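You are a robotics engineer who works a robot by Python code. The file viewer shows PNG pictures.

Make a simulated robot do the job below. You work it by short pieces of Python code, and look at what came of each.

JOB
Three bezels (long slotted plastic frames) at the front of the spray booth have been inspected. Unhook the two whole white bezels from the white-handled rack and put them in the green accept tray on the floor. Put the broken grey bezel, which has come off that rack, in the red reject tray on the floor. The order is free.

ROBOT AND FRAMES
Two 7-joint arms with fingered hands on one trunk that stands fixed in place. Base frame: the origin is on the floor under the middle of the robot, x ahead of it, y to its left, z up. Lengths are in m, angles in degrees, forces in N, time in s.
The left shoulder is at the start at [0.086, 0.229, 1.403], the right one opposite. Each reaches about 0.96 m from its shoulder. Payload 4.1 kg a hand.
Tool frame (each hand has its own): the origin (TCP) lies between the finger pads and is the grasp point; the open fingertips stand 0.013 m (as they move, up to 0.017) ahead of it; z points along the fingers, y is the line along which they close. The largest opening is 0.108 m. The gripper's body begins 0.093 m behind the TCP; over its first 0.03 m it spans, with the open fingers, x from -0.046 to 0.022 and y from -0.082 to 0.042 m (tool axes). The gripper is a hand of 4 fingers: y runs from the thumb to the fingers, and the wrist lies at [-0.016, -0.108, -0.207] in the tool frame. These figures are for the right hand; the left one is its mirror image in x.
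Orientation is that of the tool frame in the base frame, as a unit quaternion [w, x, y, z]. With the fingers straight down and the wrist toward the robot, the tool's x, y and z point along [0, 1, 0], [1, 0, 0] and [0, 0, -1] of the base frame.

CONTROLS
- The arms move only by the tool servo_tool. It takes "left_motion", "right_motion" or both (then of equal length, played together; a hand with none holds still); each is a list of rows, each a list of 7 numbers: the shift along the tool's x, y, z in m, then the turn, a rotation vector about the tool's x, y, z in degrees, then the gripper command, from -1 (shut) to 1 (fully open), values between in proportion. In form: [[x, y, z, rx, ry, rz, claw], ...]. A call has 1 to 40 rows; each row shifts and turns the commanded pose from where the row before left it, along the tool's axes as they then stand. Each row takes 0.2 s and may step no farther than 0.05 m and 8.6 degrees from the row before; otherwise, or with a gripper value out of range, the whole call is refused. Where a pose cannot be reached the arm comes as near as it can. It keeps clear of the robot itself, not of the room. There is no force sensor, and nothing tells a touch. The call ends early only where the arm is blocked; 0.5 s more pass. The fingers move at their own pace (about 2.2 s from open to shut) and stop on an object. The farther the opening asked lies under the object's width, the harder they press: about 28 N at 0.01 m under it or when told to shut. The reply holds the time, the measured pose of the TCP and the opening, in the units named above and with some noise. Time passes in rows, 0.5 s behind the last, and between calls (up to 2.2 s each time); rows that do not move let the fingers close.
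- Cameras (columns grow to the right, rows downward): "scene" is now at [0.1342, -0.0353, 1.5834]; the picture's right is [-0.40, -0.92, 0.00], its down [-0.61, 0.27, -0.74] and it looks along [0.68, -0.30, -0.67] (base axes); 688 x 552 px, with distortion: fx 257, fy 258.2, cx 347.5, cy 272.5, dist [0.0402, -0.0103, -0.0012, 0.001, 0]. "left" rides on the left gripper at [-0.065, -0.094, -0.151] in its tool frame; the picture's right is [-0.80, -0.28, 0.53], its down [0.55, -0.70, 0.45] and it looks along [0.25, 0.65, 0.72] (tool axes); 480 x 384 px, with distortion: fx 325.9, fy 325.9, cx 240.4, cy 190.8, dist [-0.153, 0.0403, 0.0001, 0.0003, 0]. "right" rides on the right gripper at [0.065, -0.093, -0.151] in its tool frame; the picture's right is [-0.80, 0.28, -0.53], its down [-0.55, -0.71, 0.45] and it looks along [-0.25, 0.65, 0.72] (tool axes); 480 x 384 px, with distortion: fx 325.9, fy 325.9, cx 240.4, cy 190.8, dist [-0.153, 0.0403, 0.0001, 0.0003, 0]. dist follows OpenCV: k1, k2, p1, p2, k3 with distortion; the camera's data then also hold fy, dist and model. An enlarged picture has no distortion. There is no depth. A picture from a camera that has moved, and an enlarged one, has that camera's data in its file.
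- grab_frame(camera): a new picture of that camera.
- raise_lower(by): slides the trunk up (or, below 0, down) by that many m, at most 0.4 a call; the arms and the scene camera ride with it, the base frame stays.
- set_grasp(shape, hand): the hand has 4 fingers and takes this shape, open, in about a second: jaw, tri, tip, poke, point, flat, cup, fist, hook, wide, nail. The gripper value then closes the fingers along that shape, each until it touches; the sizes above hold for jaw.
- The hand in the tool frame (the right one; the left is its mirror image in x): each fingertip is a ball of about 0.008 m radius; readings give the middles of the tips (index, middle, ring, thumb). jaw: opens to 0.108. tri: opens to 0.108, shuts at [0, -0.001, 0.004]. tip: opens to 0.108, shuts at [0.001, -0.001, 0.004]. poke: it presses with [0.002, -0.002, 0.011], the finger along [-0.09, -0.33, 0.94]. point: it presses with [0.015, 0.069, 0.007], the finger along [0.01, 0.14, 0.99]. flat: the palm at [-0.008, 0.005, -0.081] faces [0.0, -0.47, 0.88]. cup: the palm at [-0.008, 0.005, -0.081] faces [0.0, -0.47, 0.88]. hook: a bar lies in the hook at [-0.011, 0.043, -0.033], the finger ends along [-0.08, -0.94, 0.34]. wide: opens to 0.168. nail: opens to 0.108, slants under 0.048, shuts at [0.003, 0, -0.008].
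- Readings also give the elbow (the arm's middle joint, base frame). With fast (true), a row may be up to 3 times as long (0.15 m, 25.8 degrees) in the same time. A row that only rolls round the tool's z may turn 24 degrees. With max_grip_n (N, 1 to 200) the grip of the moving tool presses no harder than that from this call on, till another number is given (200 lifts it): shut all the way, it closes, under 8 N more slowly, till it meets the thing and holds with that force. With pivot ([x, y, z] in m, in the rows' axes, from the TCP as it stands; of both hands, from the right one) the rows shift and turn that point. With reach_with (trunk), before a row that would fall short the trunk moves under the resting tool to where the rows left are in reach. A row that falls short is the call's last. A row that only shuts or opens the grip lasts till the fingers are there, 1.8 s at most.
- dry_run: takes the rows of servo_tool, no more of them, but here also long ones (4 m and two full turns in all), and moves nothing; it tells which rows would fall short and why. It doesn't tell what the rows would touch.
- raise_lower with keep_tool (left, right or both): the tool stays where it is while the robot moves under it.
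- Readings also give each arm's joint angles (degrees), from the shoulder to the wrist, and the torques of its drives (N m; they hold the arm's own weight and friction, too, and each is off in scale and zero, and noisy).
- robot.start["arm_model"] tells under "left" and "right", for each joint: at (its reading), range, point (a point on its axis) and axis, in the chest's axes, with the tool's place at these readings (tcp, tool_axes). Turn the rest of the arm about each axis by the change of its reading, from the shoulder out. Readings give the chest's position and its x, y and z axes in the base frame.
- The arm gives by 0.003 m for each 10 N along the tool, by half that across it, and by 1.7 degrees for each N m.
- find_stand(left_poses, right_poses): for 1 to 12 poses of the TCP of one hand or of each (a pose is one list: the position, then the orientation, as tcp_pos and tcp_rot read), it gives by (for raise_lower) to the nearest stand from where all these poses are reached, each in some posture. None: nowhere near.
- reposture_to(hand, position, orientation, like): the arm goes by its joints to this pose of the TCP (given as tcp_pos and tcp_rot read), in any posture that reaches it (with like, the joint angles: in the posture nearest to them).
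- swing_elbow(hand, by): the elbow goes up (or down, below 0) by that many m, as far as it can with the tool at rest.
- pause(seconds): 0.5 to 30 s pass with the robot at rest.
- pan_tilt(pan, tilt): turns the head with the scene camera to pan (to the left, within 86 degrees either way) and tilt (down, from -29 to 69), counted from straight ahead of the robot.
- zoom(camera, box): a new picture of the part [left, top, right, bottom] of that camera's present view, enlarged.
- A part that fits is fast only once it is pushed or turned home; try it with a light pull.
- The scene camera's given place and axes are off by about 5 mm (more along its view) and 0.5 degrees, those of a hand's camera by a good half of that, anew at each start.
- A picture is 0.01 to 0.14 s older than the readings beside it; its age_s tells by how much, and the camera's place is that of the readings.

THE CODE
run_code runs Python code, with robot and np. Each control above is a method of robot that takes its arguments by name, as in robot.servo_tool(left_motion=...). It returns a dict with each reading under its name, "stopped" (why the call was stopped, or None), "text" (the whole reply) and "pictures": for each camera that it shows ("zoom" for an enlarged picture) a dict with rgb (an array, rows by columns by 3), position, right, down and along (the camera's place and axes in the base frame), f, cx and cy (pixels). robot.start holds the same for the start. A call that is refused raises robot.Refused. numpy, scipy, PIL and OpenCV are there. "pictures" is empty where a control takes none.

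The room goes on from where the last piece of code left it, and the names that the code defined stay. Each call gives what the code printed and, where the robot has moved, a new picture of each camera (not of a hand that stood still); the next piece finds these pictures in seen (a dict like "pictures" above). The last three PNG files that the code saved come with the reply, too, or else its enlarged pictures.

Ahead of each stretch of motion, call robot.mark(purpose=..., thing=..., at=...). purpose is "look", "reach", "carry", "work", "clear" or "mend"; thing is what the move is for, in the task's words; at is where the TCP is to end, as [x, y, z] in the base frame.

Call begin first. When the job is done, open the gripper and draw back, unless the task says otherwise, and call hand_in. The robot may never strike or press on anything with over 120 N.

Request:
begin()

```text
The code runs in /workdir/runs/start0.
time_s: 0.0
left_tcp_pos: [0.4875, -0.0141, 1.5742]
left_tcp_rot: [-0.001, 0.706, 0.708, 0.0]
left_gripper_width: 0.1078
left_shape: jaw
left_fingertips: [[-0.0087, 0.0611, 0.004], [0.0102, 0.0613, 0.0046], [0.0281, 0.0622, 0.0002], [0.0074, -0.061, 0.0022]]
left_joint angles: [131.1, 48.9, -66.7, 107.9, 103.1, -99.3, 90.2]
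left_joint torques: [15.89, 5.09, 7.53, -4.95, -1.69, 0.14, -0.16]
left_elbow: [0.3358, 0.3281, 1.6787]
right_tcp_pos: [0.3785, -0.4361, 1.6207]
right_tcp_rot: [0.0, 0.707, 0.707, -0.001]
right_gripper_width: 0.1078
right_shape: jaw
right_fingertips: [[0.0098, 0.0607, 0.0048], [-0.0107, 0.0617, 0.0042], [-0.0283, 0.0616, -0.0006], [-0.0069, -0.0611, 0.0019]]
right_joint angles: [150.4, 11.8, 84.4, 110.7, 62.9, 102.2, 83.9]
right_joint torques: [15.42, -0.21, -3.11, -10.43, 1.01, 0.17, 0.44]
right_elbow: [0.2683, -0.1236, 1.7254]
trunk travel left (down, up): [-0.875, 0.065]
chest position: [0.0041, -0.0004, 1.3688]
chest axes: [[1.0, 0.0002, -0.0031], [-0.0002, 1.0, 0.0004], [0.0031, -0.0004, 1.0]]
head pan, tilt: [-23.7, 41.7]
at 0 s; pictures: scene, right, left
```

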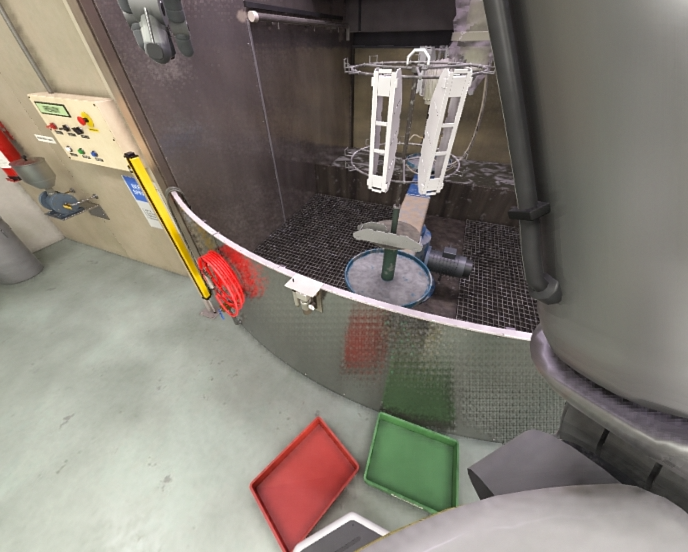

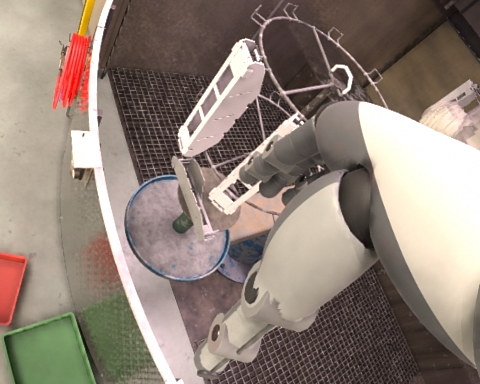

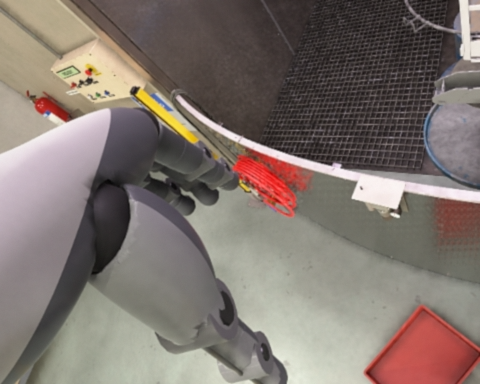

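```python
import numpy as np, cv2, json
from PIL import Image
S=robot.start
print(S.keys())
for k,v in S['pictures'].items():
    print(k,{a:(b if a!='rgb' else b.shape) for a,b in v.items()})
print(json.dumps(S['arm_model'],default=lambda o:o.tolist()))
Z={}
Z['a']=robot.zoom(camera='scene',box=[330,30,510,210])['pictures']['zoom']
Z['b']=robot.zoom(camera='scene',box=[330,180,460,310])['pictures']['zoom']
Z['c']=robot.zoom(camera='right',box=[130,0,390,260])['pictures']['zoom']
for k,v in Z.items():
    print(k,{a:(b if a!='rgb' else b.shape) for a,b in v.items()})
```

```text
dict_keys(['stopped', 'text', 'time_s', 'left_tcp_pos', 'left_tcp_rot', 'left_gripper_width', 'left_shape', 'left_fingertips', 'left_joint angles', 'left_joint torques', 'left_elbow', 'right_tcp_pos', 'right_tcp_rot', 'right_gripper_width', 'right_shape', 'right_fingertips', 'right_joint angles', 'right_joint torques', 'right_elbow', 'trunk travel left (down, up)', 'chest position', 'chest axes', 'head pan, tilt', 'pictures', 'arm_model'])
scene {'position': array([ 0.1342, -0.0353,  1.5834]), 'right': array([-4.015e-01, -9.159e-01,  9.000e-04]), 'down': array([-0.6112,  0.2672, -0.745 ]), 'along': array([ 0.6821, -0.2997, -0.667 ]), 'f': 257.0, 'cx': 347.5, 'cy': 272.5, 'fy': 258.2, 'dist': array([ 0.0402, -0.0103, -0.0012,  0.001 ,  0.    ]), 'model': 'radial', 'age_s': 0.024, 'rgb': (552, 688, 3)}
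right {'position': array([ 0.2846, -0.3719,  1.7719]), 'right': array([ 0.2847, -0.7977,  0.5316]), 'down': array([-0.7055, -0.5498, -0.4473]), 'along': array([ 0.649 , -0.2477, -0.7193]), 'f': 325.9, 'cx': 240.4, 'cy': 190.8, 'fy': 325.9, 'dist': array([-1.53e-01,  4.03e-02,  1.00e-04,  3.00e-04,  0.00e+00]), 'model': 'radial', 'age_s': 0.042, 'rgb': (384, 480, 3)}
left {'position': array([ 0.3938, -0.0792,  1.7254]), 'right': array([-0.2833, -0.7983, -0.5315]), 'down': array([-0.707 ,  0.5484, -0.4467]), 'along': array([ 0.648 ,  0.2492, -0.7197]), 'f': 325.9, 'cx': 240.4, 'cy': 190.8, 'fy': 325.9, 'dist': array([-1.53e-01,  4.03e-02,  1.00e-04,  3.00e-04,  0.00e+00]), 'model': 'radial', 'age_s': 0.024, 'rgb': (384, 480, 3)}
{"left": {"at": [131.11, 48.87, -66.65, 107.95, 103.11, -99.29, 90.24], "range": [[-66.0, 170.0], [-23.0, 147.0], [-147.0, 147.0], [2.0, 144.0], [-164.0, 164.0], [-115.0, 115.0], [-172.0, 172.0]], "point": [[0.0658, 0.1662, 0.0004], [0.0821, 0.2292, 0.0349], [0.1555, 0.2678, 0.1143], [0.3299, 0.3288, 0.311], [0.3395, 0.2256, 0.3487], [0.3688, 0.0039, 0.4168], [0.4022, 0.0039, 0.373]], "axis": [[0.0009, -0.9555, -0.2951], [-0.6598, -0.2224, 0.7178], [-0.639, -0.3366, -0.6916], [0.7624, -0.1585, -0.6274], [0.1003, 0.9868, -0.1274], [-0.7955, 0.0026, -0.606], [-0.606, 0.0006, 0.7955]], "slides": [false, false, false, false, false, false, false], "tcp": [0.4782, -0.0125, 0.2104], "tool_axes": [[-0.0009, 1.0, -0.0015], [1.0, 0.0009, 0.0052], [0.0052, -0.0015, -1.0]]}, "right": {"at": [150.42, 11.82, 84.41, 110.72, 62.9, 102.21, 83.85], "range": [[-66.0, 170.0], [-23.0, 147.0], [-147.0, 147.0], [2.0, 144.0], [-164.0, 164.0], [-115.0, 115.0], [-172.0, 172.0]], "point": [[0.0658, -0.1651, 0.0006], [0.0764, -0.2267, 0.0395], [0.1326, -0.187, 0.1315], [0.2624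, -0.123, 0.3592], [0.2541, -0.2256, 0.3987], [0.2585, -0.4506, 0.4618], [0.2918, -0.4507, 0.418]], "axis": [[-0.0009, -0.9552, 0.2959], [0.8711, -0.1461, -0.4689], [0.4891, 0.3456, 0.8008], [0.8713, -0.2357, -0.4304], [-0.2104, -0.9718, 0.1061], [0.7916, -0.1057, 0.6019], [0.6052, -0.0004, -0.7961]], "slides": [false, false, false, false, false, false, false], "tcp": [0.3676, -0.4346, 0.2553], "tool_axes": [[-0.0009, 1.0, -0.0012], [1.0, 0.0009, 0.0043], [0.0043, -0.0012, -1.0]]}}
a {'position': array([ 0.1342, -0.0353,  1.5834]), 'right': array([-4.015e-01, -9.159e-01,  9.000e-04]), 'down': array([-0.6112,  0.2672, -0.745 ]), 'along': array([ 0.6821, -0.2997, -0.667 ]), 'f': 811.9, 'cx': 119.5, 'cy': 740.5, 'age_s': 0.024, 'rgb': (548, 688, 3)}
b {'position': array([ 0.1342, -0.0353,  1.5834]), 'right': array([-4.015e-01, -9.159e-01,  9.000e-04]), 'down': array([-0.6112,  0.2672, -0.745 ]), 'along': array([ 0.6821, -0.2997, -0.667 ]), 'f': 1093.5, 'cx': 143.9, 'cy': 389.0, 'age_s': 0.024, 'rgb': (548, 688, 3)}
c {'position': array([ 0.2846, -0.3719,  1.7719]), 'right': array([ 0.2847, -0.7977,  0.5316]), 'down': array([-0.7055, -0.5498, -0.4473]), 'along': array([ 0.649 , -0.2477, -0.7193]), 'f': 446.7, 'cx': 209.6, 'cy': 285.3, 'age_s': 0.042, 'rgb': (384, 480, 3)}
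at 0 s; pictures: 002_zoom.png, 003_zoom.png, 004_zoom.png
```

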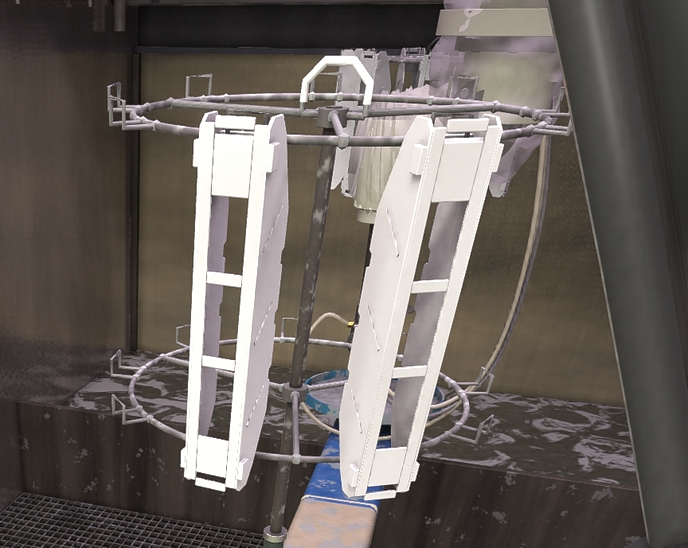

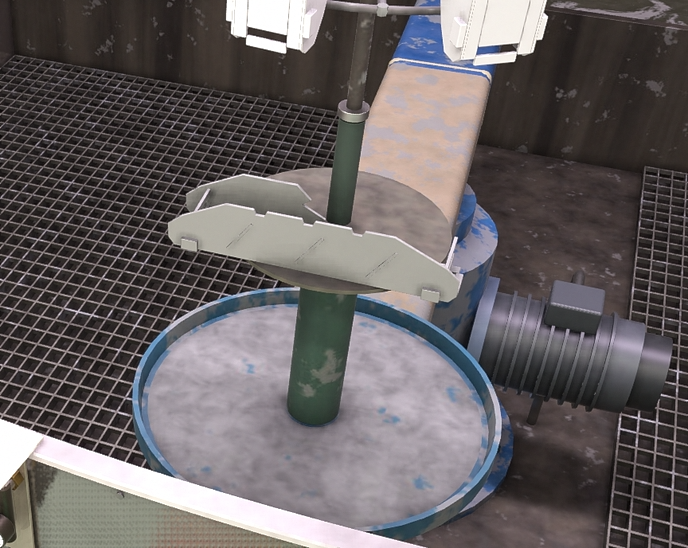

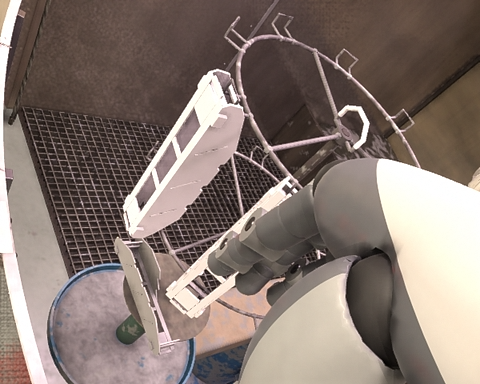

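```python
def zm(name,cam,box,scale=1):
    p=robot.zoom(camera=cam,box=box)['pictures']['zoom']; Z[name]=p
    im=Image.fromarray(p['rgb'])
    if scale!=1: im=im.resize((int(im.width*scale),int(im.height*scale)),Image.LANCZOS)
    im.save(f'z_{name}.png'); print(name,p['f'],p['cx'],p['cy'],p['rgb'].shape)
    return p
zm('d','scene',[360,45,430,101],1.5)
zm('e','scene',[425,45,495,101],1.5)
zm('f','right',[205,10,305,90],2)
```

```text
d 2572.8 -119.8 2213.3 (548, 688, 3)
e 2584.8 -755.5 2214.7 (548, 688, 3)
f 1411.9 173.0 827.1 (384, 480, 3)
at 0 s; pictures: z_d.png, z_e.png, z_f.png
```

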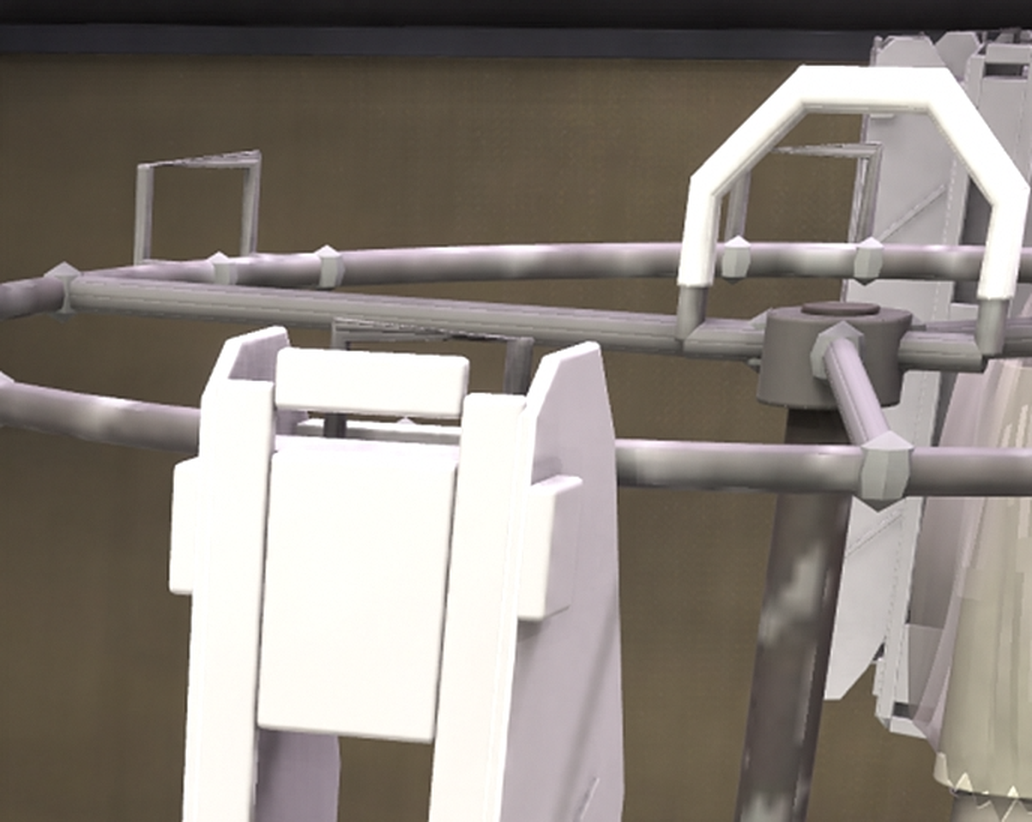

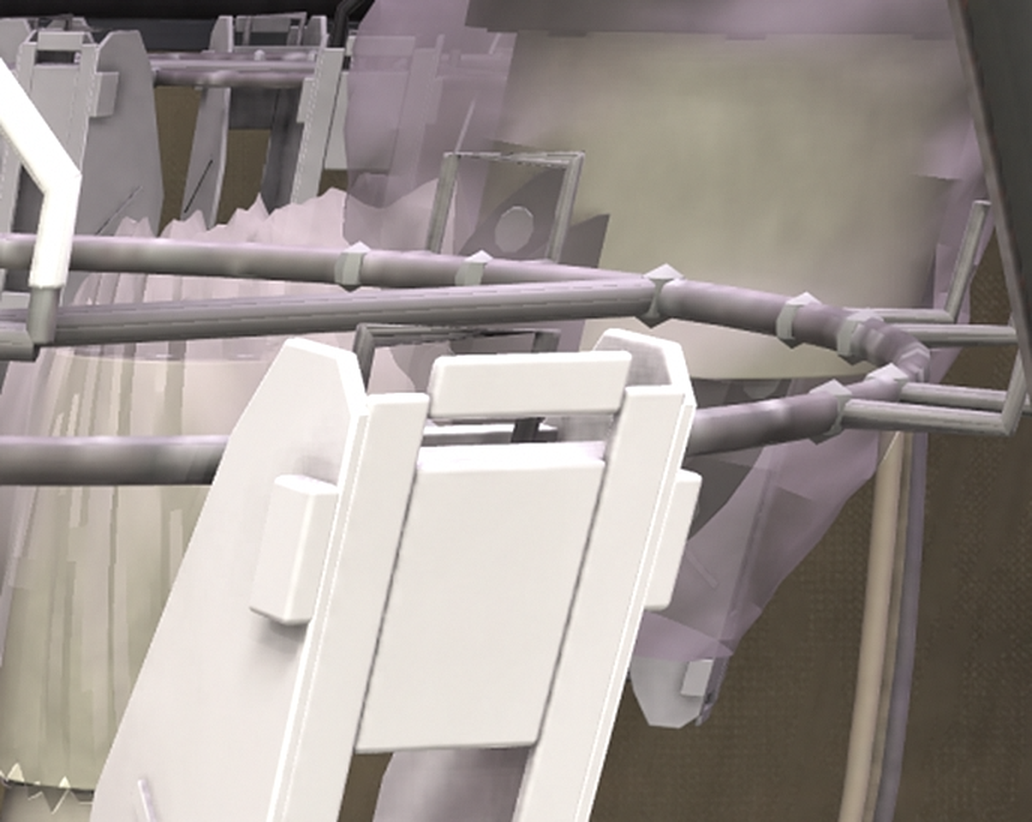

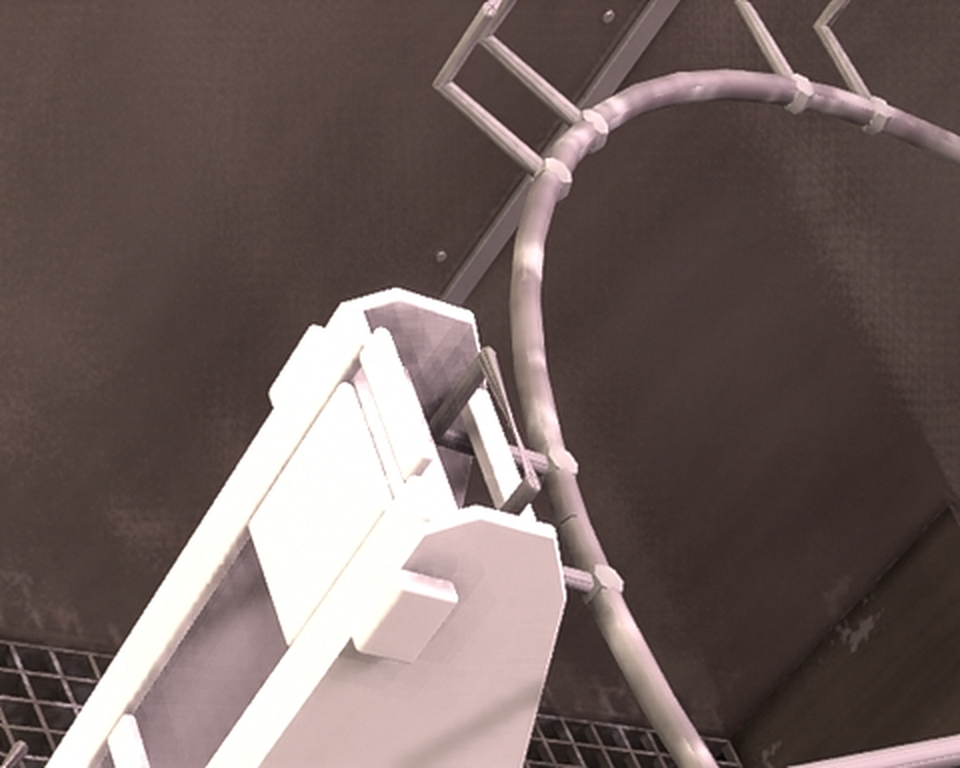

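```python
def ray(p,u,v):
    if 'dist' in p and p.get('dist') is not None:
        K=np.array([[p['f'],0,p['cx']],[0,p.get('fy',p['f']),p['cy']],[0,0,1]])
        x,y=cv2.undistortPointsIter(np.array([[[u,v]]],float),K,np.array(p['dist']),None,None,(3,100,1e-9))[0,0]
    else:
        x=(u-p['cx'])/p['f']; y=(v-p['cy'])/p['f']
    d=x*np.array(p['right'])+y*np.array(p['down'])+np.array(p['along'])
    return np.array(p['position']),d/np.linalg.norm(d)
def tri(*obs):
    A=np.zeros((3,3));b=np.zeros(3);R=[ray(*o) for o in obs]
    for o,d in R:
        M=np.eye(3)-np.outer(d,d);A+=M;b+=M@o
    X=np.linalg.solve(A,b)
    return X,[float(np.linalg.norm(np.cross(X-o,d))) for o,d in R]
def proj(p,X):
    X=np.atleast_2d(X)-np.array(p['position'])
    c=np.stack([X@p['right'],X@p['down'],X@p['along']],1)
    K=np.array([[p['f'],0,p['cx']],[0,p.get('fy',p['f']),p['cy']],[0,0,1]])
    d=np.array(p['dist']) if p.get('dist') is not None else np.zeros(5)
    return cv2.projectPoints(c,np.zeros(3),np.zeros(3),K,d)[0][:,0]
def onz(p,u,v,z):
    o,d=ray(p,u,v);return o+d*(z-o[2])/d[2]
np.set_printoptions(precision=4,suppress=True)
zm('g','right',[160,130,280,226+10],2)
zm('h','scene',[350,205,430,269],1.5)
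zm('i','left',[400,0,480,130],2)
```

```text
g 1164.0 314.5 220.5 (384, 480, 3)
h 2215.8 -20.4 577.3 (548, 688, 3)
i 813.0 -216.2 542.1 (384, 480, 3)
at 0 s; pictures: z_g.png, z_h.png, z_i.png
```

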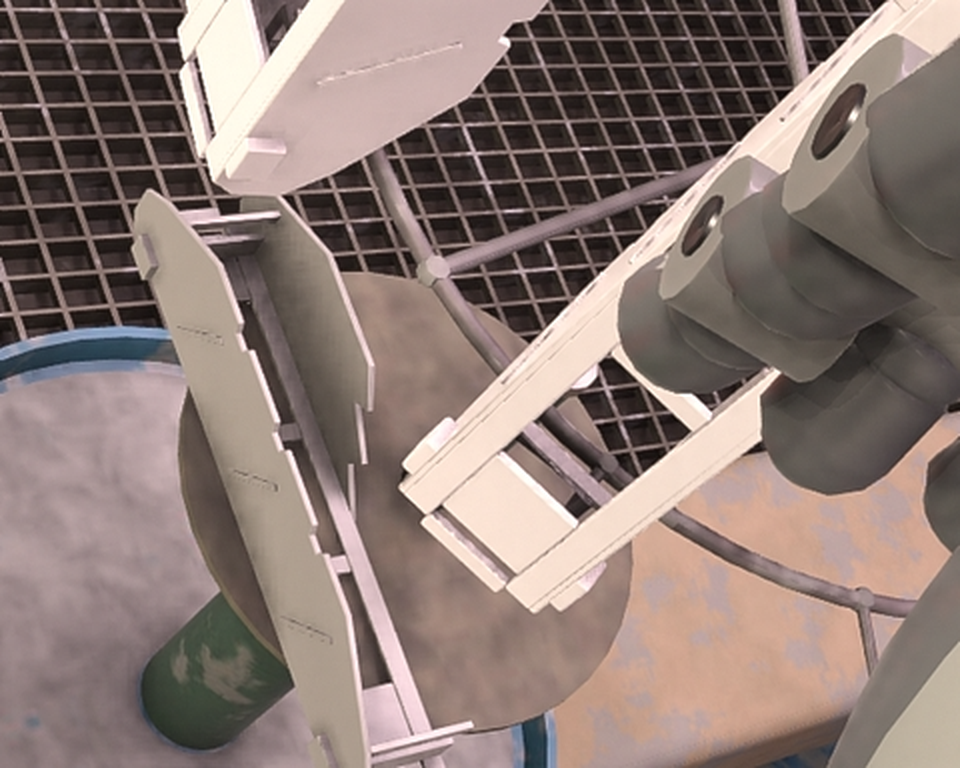

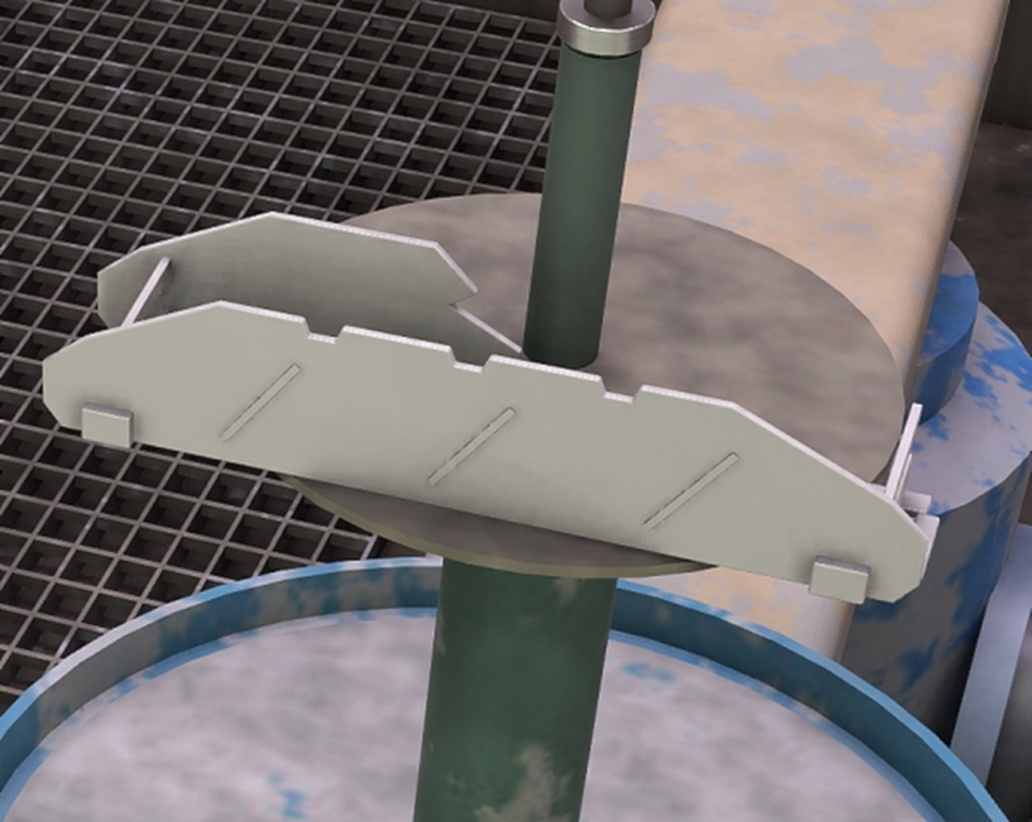

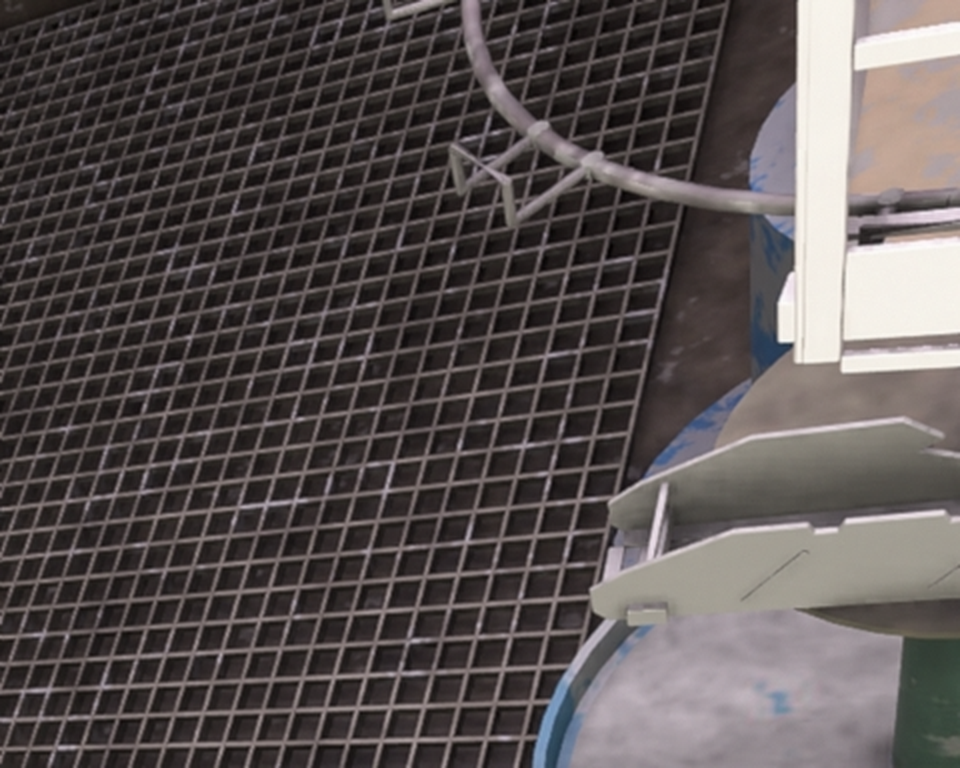

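```python
SC={'d':1.5,'e':1.5,'f':2,'g':2,'h':1.5,'i':2}
def O(n,u,v):
    s=SC.get(n,1); return (Z[n],(u+.5)/s-.5,(v+.5)/s-.5)
for k in ['scene','right','left']: Z[k]=S['pictures'][k]
def T(name,*a):
    X,e=tri(*[O(*o) for o in a]); print(name,X,np.round(e,4)); return X
T('B1 hook L',('d',337,322),('f',487,350))
T('B1 hook R',('d',530,340),('f',533,482))
T('B1 tab rear top',('d',582,480),('f',458,598))
T('B1 tab front bot',('d',545,619),('f',356,650))
T('B1 tab rear bot',('d',570,607),('f',412,661))
T('B1 wall tip R',('d',592,343),('f',475,507))
T('B1 wall tip L',('d',280,327),('f',396,290))
T('B1 plate bot R',('d',433,741),('f',289,645))
T('B1 plate bot L',('d',259,728),('f',250,525))
T('B1 plate top R',('d',457,462),('f',386,510))
T('B1 plate top L',('d',274,456),('f',342,383))
T('ring junction',('d',885,470),('c',275,151))
T('handle top',('d',870,85),('c',358,115))
T('lower junction',('a',296,459),('g',433,270))
T('B2 bot L',('a',348,497),('g',403,488))
T('B2 bot R',('a',408,492),('g',535,612))
T('B1 bot L',('a',184,479),('i',797,362))
T('B1 bot R',('a',236,490),('g',214,180))
print('grey')
T('G far wall peak1',('h',272,213),('g',330,252),('i',750,436))
T('G far wall peak2',('h',438,243),('g',372,365),('i',905,419))
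T('G near peak1',('h',220,302),('g',222,272),('i',727,533))
T('G near left end top',('h',46,359),('g',150,191),('i',594,587))
T('G near notch1',('h',304,319),('g',241,320),('i',806,523))
T('G near peak2',('h',735,403),('g',347,610))
T('G bar end',('h',917,405),('g',470,725))
T('G bar L far',('h',166,260),('g',278,215),('i',665,484))
```

```text
B1 hook L [ 0.7591 -0.3897  1.5359] [0.0031 0.0031]
B1 hook R [ 0.7352 -0.4077  1.535 ] [0.0034 0.0034]
B1 tab rear top [ 0.7181 -0.4082  1.5199] [0.0031 0.0031]
B1 tab front bot [ 0.7108 -0.3997  1.5047] [0.0032 0.0032]
B1 tab rear bot [ 0.7187 -0.4088  1.5049] [0.0032 0.0032]
B1 wall tip R [ 0.7107 -0.4017  1.5372] [0.0044 0.0044]
B1 wall tip L [ 0.7476 -0.3726  1.5378] [0.0047 0.0047]
B1 plate bot R [ 0.7243 -0.3909  1.4888] [0.0032 0.0032]
B1 plate bot L [ 0.747  -0.374   1.4885] [0.0033 0.0033]
B1 plate top R [ 0.7225 -0.3902  1.522 ] [0.0026 0.0026]
B1 plate top L [ 0.7454 -0.373   1.5217] [0.003 0.003]
ring junction [ 0.7345 -0.4729  1.5168] [0.0026 0.0026]
handle top [ 0.8562 -0.5458  1.5583] [0.0041 0.0041]
lower junction [ 0.7294 -0.4669  1.2858] [0.0046 0.0046]
B2 bot L [ 0.6747 -0.4903  1.2672] [0.0027 0.0027]
B2 bot R [ 0.6587 -0.5394  1.271 ] [0.005 0.005]
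B1 bot L [ 0.7678 -0.3782  1.264 ] [0.0001 0.0001]
B1 bot R [ 0.7236 -0.403   1.2708] [0.0048 0.0048]
grey
G far wall peak1 [ 0.9092 -0.4702  1.0636] [0.0069 0.0066 0.0012]
G far wall peak2 [ 0.8706 -0.506   1.0656] [0.0064 0.0064 0.0011]
G near peak1 [ 0.8771 -0.4369  1.0567] [0.0054 0.0043 0.0012]
G near left end top [ 0.9144 -0.3989  1.0268] [0.0062 0.0061 0.0016]
G near notch1 [ 0.8563 -0.4534  1.061 ] [0.0067 0.0065 0.0011]
G near peak2 [ 0.7664 -0.5405  1.0633] [0.0071 0.0071]
G bar end [ 0.7677 -0.6083  1.0426] [0.006 0.006]
G bar L far [ 0.9314 -0.4469  1.0402] [0.0064 0.0061 0.0014]
at 0 s; pictures: none, as the robot has not moved
```

```python
SC.update({'j':1.5,'k':1.5,'l':2})
zm('j','scene',[240,390,480,552],1.5)
zm('k','scene',[260,250,360,330],1.5)
zm('l','right',[0,90,160,220],2)
```

```text
j 747.2 309.1 -249.7 (548, 688, 3)
k 1769.5 601.1 154.1 (548, 688, 3)
l 847.4 691.3 295.5 (384, 480, 3)
at 0 s; pictures: z_j.png, z_k.png, z_l.png
```

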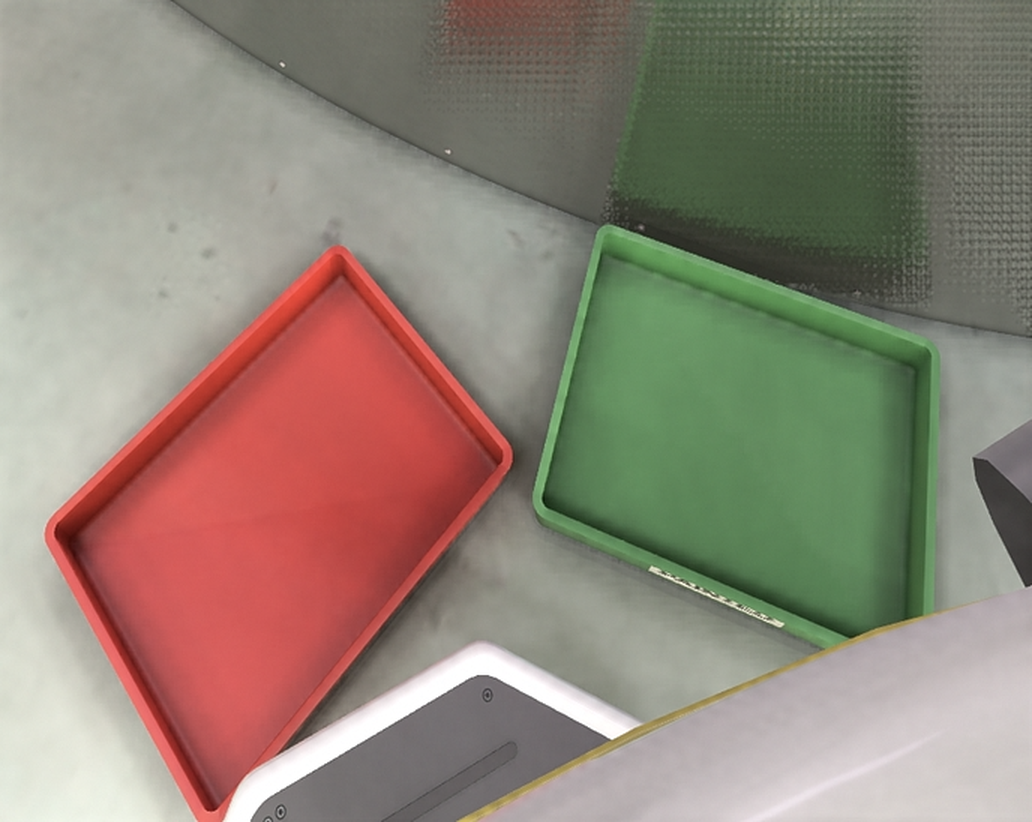

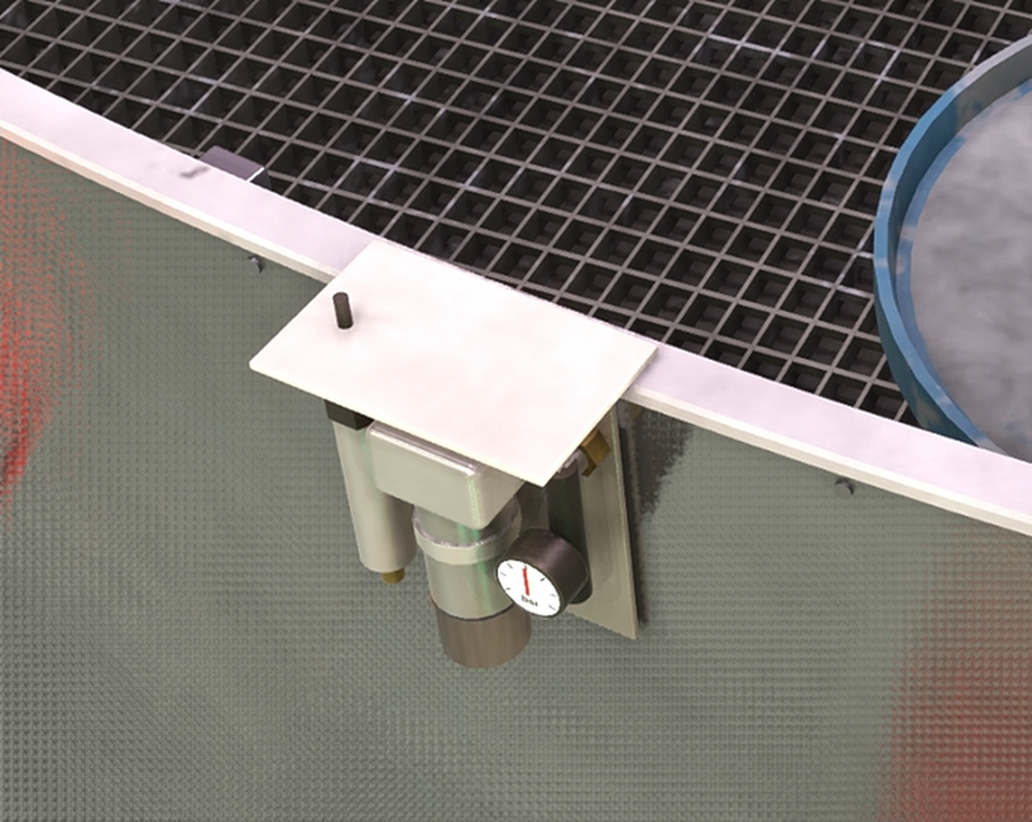

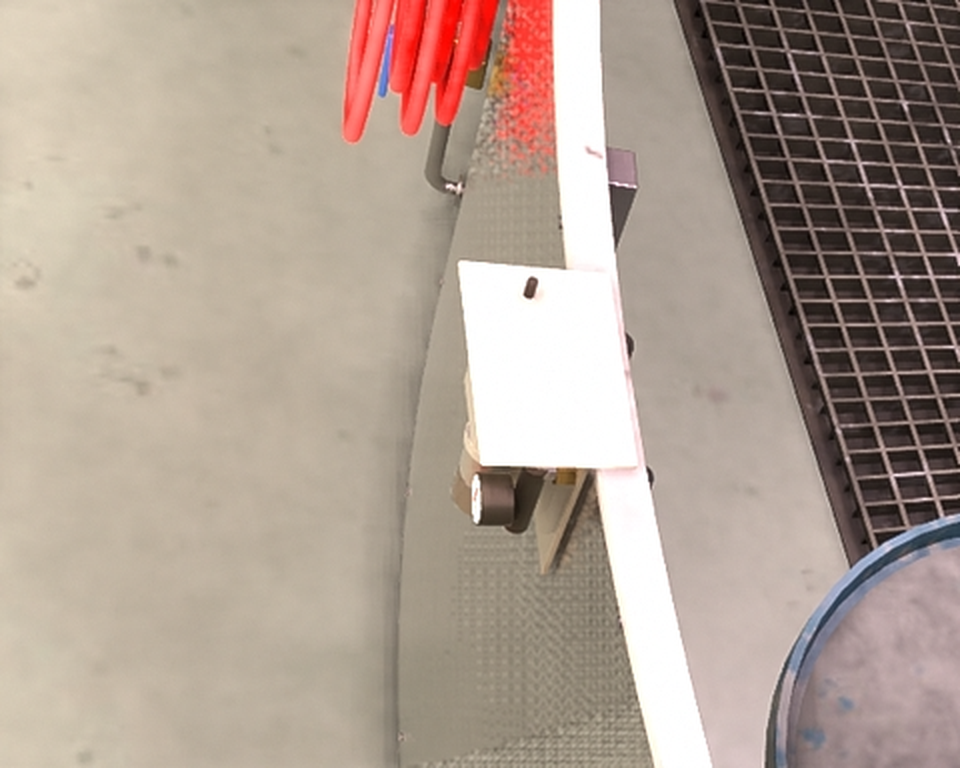

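```python
SC.update({'m':2,'n':2,'o':2})
zm('m','right',[0,240,180,384],2)
zm('n','left',[330,150,480,270],2)
zm('o','left',[350,280,480,384],2)
```

```text
m 732.2 616.8 -111.6 (384, 480, 3)
n 908.2 -252.8 132.9 (384, 480, 3)
o 975.0 -337.1 -274.7 (384, 480, 3)
at 0 s; pictures: z_m.png, z_n.png, z_o.png
```

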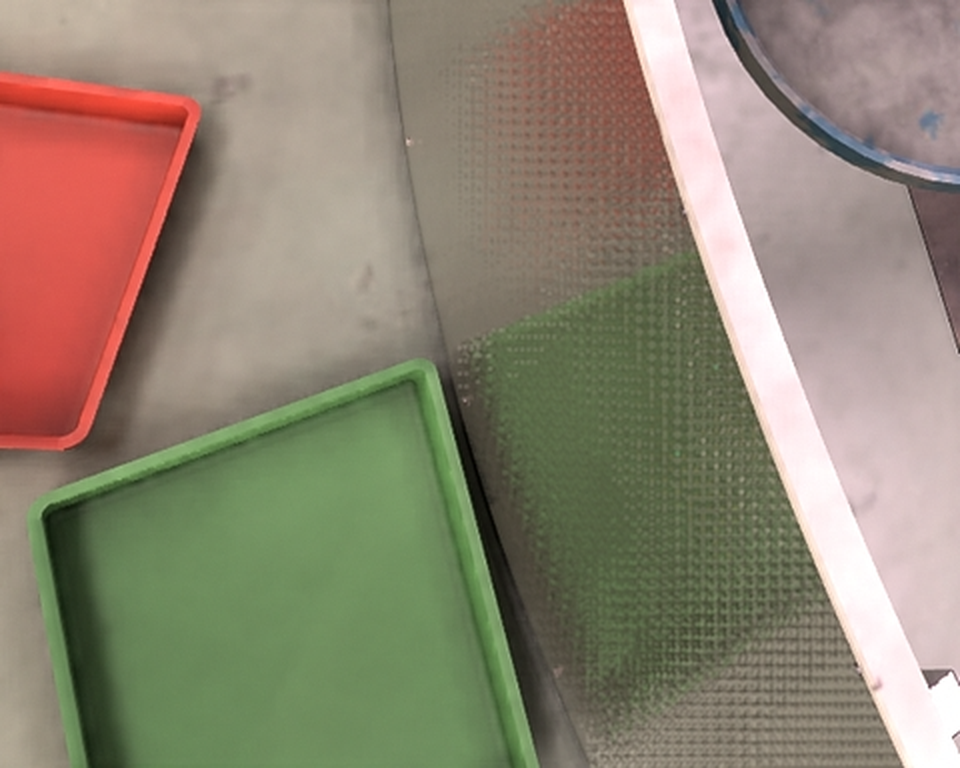

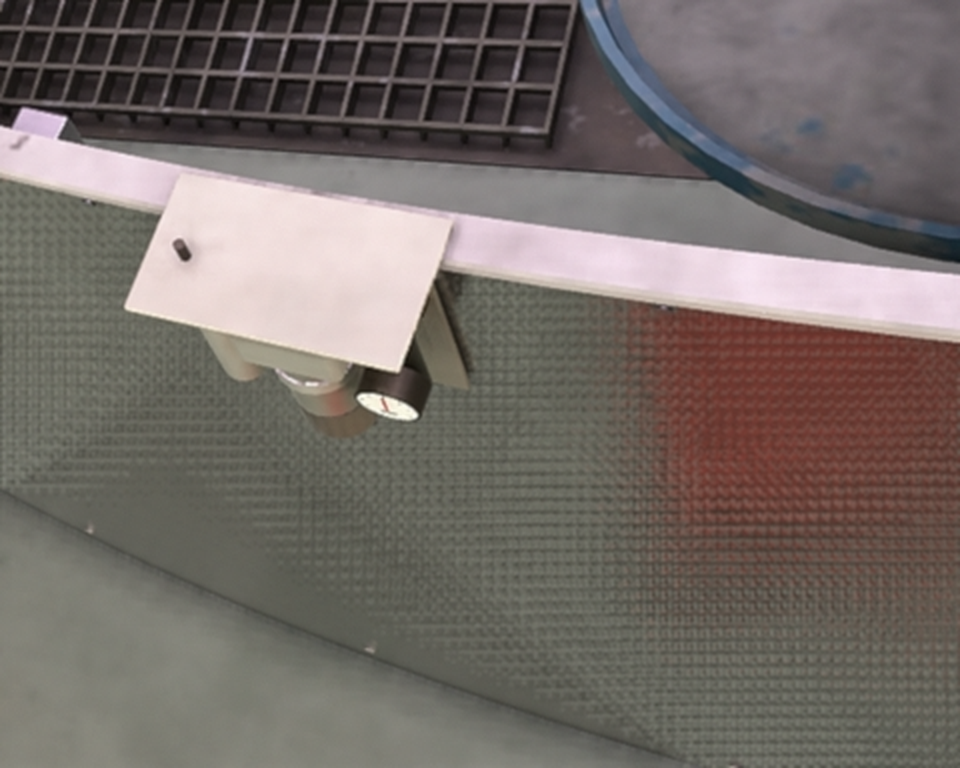

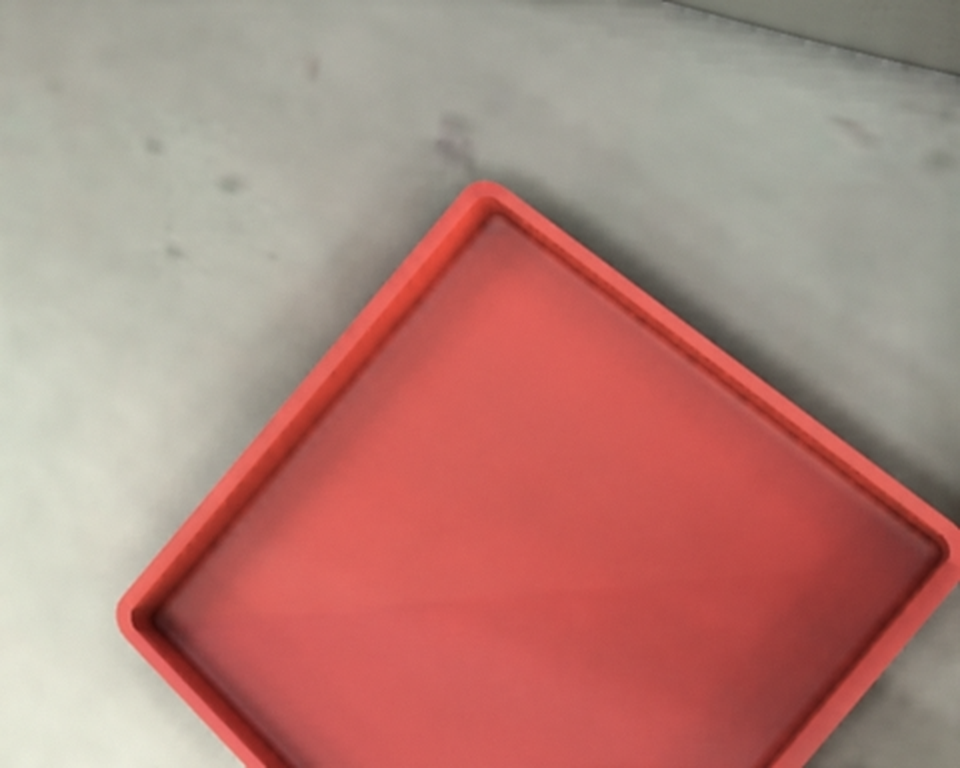

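```python
from scipy.spatial.transform import Rotation as Rot
from scipy.optimize import least_squares
CAM={n:'scene' for n in 'abdehjk'}; CAM.update({n:'right' for n in 'cfglm'}); CAM.update({n:'left' for n in 'ino'})
for k in ['scene','right','left']: CAM[k]=k
PTS={
'B1 hook L':[('d',337,322),('f',487,350)],
'B1 hook R':[('d',530,340),('f',533,482)],
'B1 tab rear top':[('d',582,480),('f',458,598)],
'B1 tab front bot':[('d',545,619),('f',356,650)],
'B1 tab rear bot':[('d',570,607),('f',412,661)],
'B1 plate bot R':[('d',433,741),('f',289,645)],
'B1 plate bot L':[('d',259,728),('f',250,525)],
'B1 plate top R':[('d',457,462),('f',386,510)],
'B1 plate top L':[('d',274,456),('f',342,383)],
'ring junction':[('d',885,470),('c',275,151)],
'lower junction':[('a',296,459),('g',433,270)],
'Gfp1':[('h',272,213),('g',330,252),('i',750,436)],
'Gfp2':[('h',438,243),('g',372,365),('i',905,419)],
'Gnp1':[('h',220,302),('g',222,272),('i',727,533)],
'Gnl':[('h',46,359),('g',150,191),('i',594,587)],
'Gnn1':[('h',304,319),('g',241,320),('i',806,523)],
'Gnp2':[('h',735,403),('g',347,610)],
'Gbar':[('h',917,405),('g',470,725)],
'GbarL':[('h',166,260),('g',278,215),('i',665,484)],
'box1':[('k',251,363),('l',459,262),('n',126,307)],
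'box2':[('k',543,483),('l',481,464),('n',400,368)],
'box3':[('k',657,347),('l',637,466),('n',452,220)],
'box4':[('k',376,241),('l',609,273),('n',181,174)],
'pin':[('k',341,296),('l',532,281),('n',178,243)],
'boxlow':[('k',637,638),('l',546,573),('n',469,389)],
'rivet1':[('j',282,64),('l',402,737),('n',370,649)],
'red1':[('j',338,250),('m',193,103),('o',485,188)],
'red2':[('j',508,460),('m',75,441),('o',957,548)],
'red3':[('j',51,532),('o',124,615)],
'green1':[('j',604,231),('m',426,366)],
'green2':[('j',539,505),('m',37,511)],
}
del PTS['rivet1']
def corr(p,x):
    q=dict(p); B=np.stack([p['right'],p['down'],p['along']],1)
    q['position']=np.array(p['position'])+B@x[:3]
    B2=B@Rot.from_rotvec(x[3:6]).as_matrix()
    q['right'],q['down'],q['along']=B2.T
    return q
def ba(PTS,extra=None):
    names=list(PTS); X0=np.array([tri(*[O(*o) for o in PTS[n]])[0] for n in names])
    cams=['scene','right','left']
    sig={'scene':np.r_[.003,.003,.005,[np.radians(.35)]*3],'right':np.r_[.002,.002,.003,[np.radians(.2)]*3]};sig['left']=sig['right']
    def res(x):
        r=[];C={c:x[6*i:6*i+6] for i,c in enumerate(cams)};X=x[18:].reshape(-1,3)
        for c in cams: r+=list(C[c]/sig[c])
        cz={n:corr(Z[n],C[CAM[n]]) for n in CAM}
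        for n,P in zip(names,X):
            for o in PTS[n]:
                _,u,v=O(*o);p=cz[o[0]]
                r+=list((proj(p,P)[0]-[u,v])/p['f']/0.001)
        if extra: r+=list(extra(dict(zip(names,X))))
        return np.array(r)
    s=least_squares(res,np.r_[np.zeros(18),X0.ravel()],loss='soft_l1',f_scale=2,x_scale=0.01)
    C={c:s.x[6*i:6*i+6] for i,c in enumerate(cams)}
    return C,dict(zip(names,s.x[18:].reshape(-1,3))),s
def ex(X):
    return [(X['box1'][2]-X['box3'][2])/.001,(X['box2'][2]-X['box4'][2])/.001,(X['red1'][2]-X['red2'][2])/.002,(X['red1'][2]-X['red3'][2])/.002,(X['green1'][2]-X['green2'][2])/.002]
C,X,s=ba(PTS,ex)
for c in C: print(c,C[c][:3],np.degrees(C[c][3:]))
for n in X: print(n,X[n])
print(np.sqrt(np.mean(s.fun**2)),np.abs(s.fun).max())
```

```text
scene [0.0002 0.0011 0.0007] [ 0.333  -0.3799 -0.1028]
right [-0.001   0.0003 -0.0025] [-0.2283  0.0875 -0.1362]
left [ 0.0002 -0.0018  0.001 ] [-0.0761 -0.1421  0.1123]
B1 hook L [ 0.761  -0.3882  1.5362]
B1 hook R [ 0.7373 -0.4063  1.5352]
B1 tab rear top [ 0.7199 -0.4069  1.5201]
B1 tab front bot [ 0.7124 -0.3983  1.5049]
B1 tab rear bot [ 0.7205 -0.4074  1.505 ]
B1 plate bot R [ 0.7259 -0.3895  1.4889]
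B1 plate bot L [ 0.7485 -0.3724  1.4887]
B1 plate top R [ 0.7239 -0.3888  1.5223]
B1 plate top L [ 0.747  -0.3714  1.522 ]
ring junction [ 0.7367 -0.472   1.5171]
lower junction [ 0.7311 -0.466   1.2858]
Gfp1 [ 0.9112 -0.4688  1.0634]
Gfp2 [ 0.8724 -0.5047  1.0653]
Gnp1 [ 0.8801 -0.4355  1.0552]
Gnl [ 0.9159 -0.3975  1.0269]
Gnn1 [ 0.8582 -0.4521  1.0607]
Gnp2 [ 0.7688 -0.54    1.0629]
Gbar [ 0.7703 -0.6081  1.0423]
GbarL [ 0.9333 -0.4456  1.04  ]
box1 [ 0.8867 -0.0919  0.8842]
box2 [ 0.7844 -0.1747  0.8845]
box3 [ 0.8352 -0.2351  0.884 ]
box4 [ 0.9365 -0.1527  0.8844]
pin [ 0.8926 -0.13    0.8997]
boxlow [ 0.826  -0.2131  0.7342]
red1 [ 0.6912 -0.098   0.0541]
red2 [ 0.4108 -0.2044  0.0533]
red3 [0.5475 0.2737 0.0537]
green1 [ 0.5758 -0.417   0.0642]
green2 [ 0.3568 -0.217   0.0648]
0.5850763311963638 2.4944660274746644
at 0 s; pictures: none, as the robot has not moved
```

```python
def OC(n,u,v):
    p,u,v=O(n,u,v); return (corr(p,C[CAM[n]]),u,v)
def TC(name,*a):
    X,e=tri(*[OC(*o) for o in a]); print(name,X,np.round(e,4)); return X
print('fence top outer')
FT=[onz(*OC('scene',u,v),0.88) for u,v in [(178,203),(200,225),(240,254),(280,273),(340,296),(400,313),(460,327),(528,339)]]
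FT+=[onz(*OC('m',u,v),0.88) for u,v in [(625,0),(700,250),(790,500),(905,765)]]
for f in FT: print(f)
print('fence bottom')
FB=[onz(*OC('j',u,v),0.0) for u,v in [(175,0),(300,85),(450,162),(590,220),(940,322),(1030,338)]]
for f in FB: print(f)
print('green');G=[onz(*OC('j',u,v),0.06) for u,v in [(601,225),(941,346),(933,612),(533,510),(850,640)]]
for f in G: print(f)
print('red');Rr=[onz(*OC('j',u,v),0.055) for u,v in [(338,243),(515,460),(208,822),(44,532)]]
for f in Rr: print(f)
for zz in (0.2,0.3,0.4):
  print('base',zz,[onz(*OC('j',u,v),zz) for u,v in [(478,641),(240,780),(642,722)]])
TC('post top',('d',840,308),('c',345,143))
TC('B1 wall tip R',('d',592,343),('f',475,507))
TC('B2 bot L',('a',348,497),('g',403,488))
TC('B2 bot R',('a',408,492),('g',535,612))
TC('B1 bot R',('a',236,490),('g',214,180))
SC.update({'p':1.5,'q':1.5,'r':2})
zm('p','scene',[355,150,455,215],1.5)
zm('r','right',[255,90,335,160],2)
zm('q','scene',[360,60,480,200],1.5)
CAM.update(p='scene',q='scene',r='right')
```

```text
fence top outer
[1.8095 0.3151 0.88  ]
[1.5005 0.2023 0.88  ]
[1.1677 0.0431 0.88  ]
[ 0.9706 -0.0924  0.88  ]
[ 0.7531 -0.2702  0.88  ]
[ 0.595  -0.4322  0.88  ]
[ 0.4671 -0.5815  0.88  ]
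[ 0.3492 -0.7431  0.88  ]
[ 0.6543 -0.3739  0.88  ]
[ 0.5477 -0.4875  0.88  ]
[ 0.4536 -0.5989  0.88  ]
[ 0.3651 -0.7184  0.88  ]
fence bottom
[1.1525 0.016  0.    ]
[ 0.9452 -0.1215  0.    ]
[ 0.7573 -0.2795  0.    ]
[ 0.6136 -0.4214  0.    ]
[ 0.3335 -0.7662  0.    ]
[ 0.2755 -0.8563  0.    ]
green
[ 0.5845 -0.4168  0.06  ]
[ 0.3055 -0.7222  0.06  ]
[ 0.1196 -0.5503  0.06  ]
[ 0.3576 -0.2098  0.06  ]
[ 0.1359 -0.4585  0.06  ]
red
[ 0.6992 -0.1018  0.055 ]
[ 0.4064 -0.2114  0.055 ]
[0.2695 0.1695 0.055 ]
[0.5496 0.2805 0.055 ]
base 0.2 [array([ 0.2705, -0.1052,  0.2   ]), array([0.2701, 0.1189, 0.2   ]), array([ 0.1643, -0.2167,  0.2   ])]
base 0.3 [array([ 0.2607, -0.1002,  0.3   ]), array([0.2602, 0.1077, 0.3   ]), array([ 0.1621, -0.2036,  0.3   ])]
base 0.4 [array([ 0.2508, -0.0951,  0.4   ]), array([0.2504, 0.0965, 0.4   ]), array([ 0.1599, -0.1905,  0.4   ])]
post top [ 0.8708 -0.5598  1.5227] [0.0069 0.0069]
B1 wall tip R [ 0.7125 -0.4003  1.5374] [0.0015 0.0015]
B2 bot L [ 0.6759 -0.4893  1.2674] [0.0018 0.0018]
B2 bot R [ 0.6603 -0.5388  1.2709] [0.0004 0.0004]
B1 bot R [ 0.7248 -0.4017  1.2709] [0.0004 0.0004]
p 1785.6 -51.1 889.8 (548, 688, 3)
r 1718.5 -55.1 546.7 (384, 480, 3)
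q 1040.0 55.3 835.2 (548, 688, 3)
at 0 s; pictures: z_p.png, z_r.png, z_q.png
```

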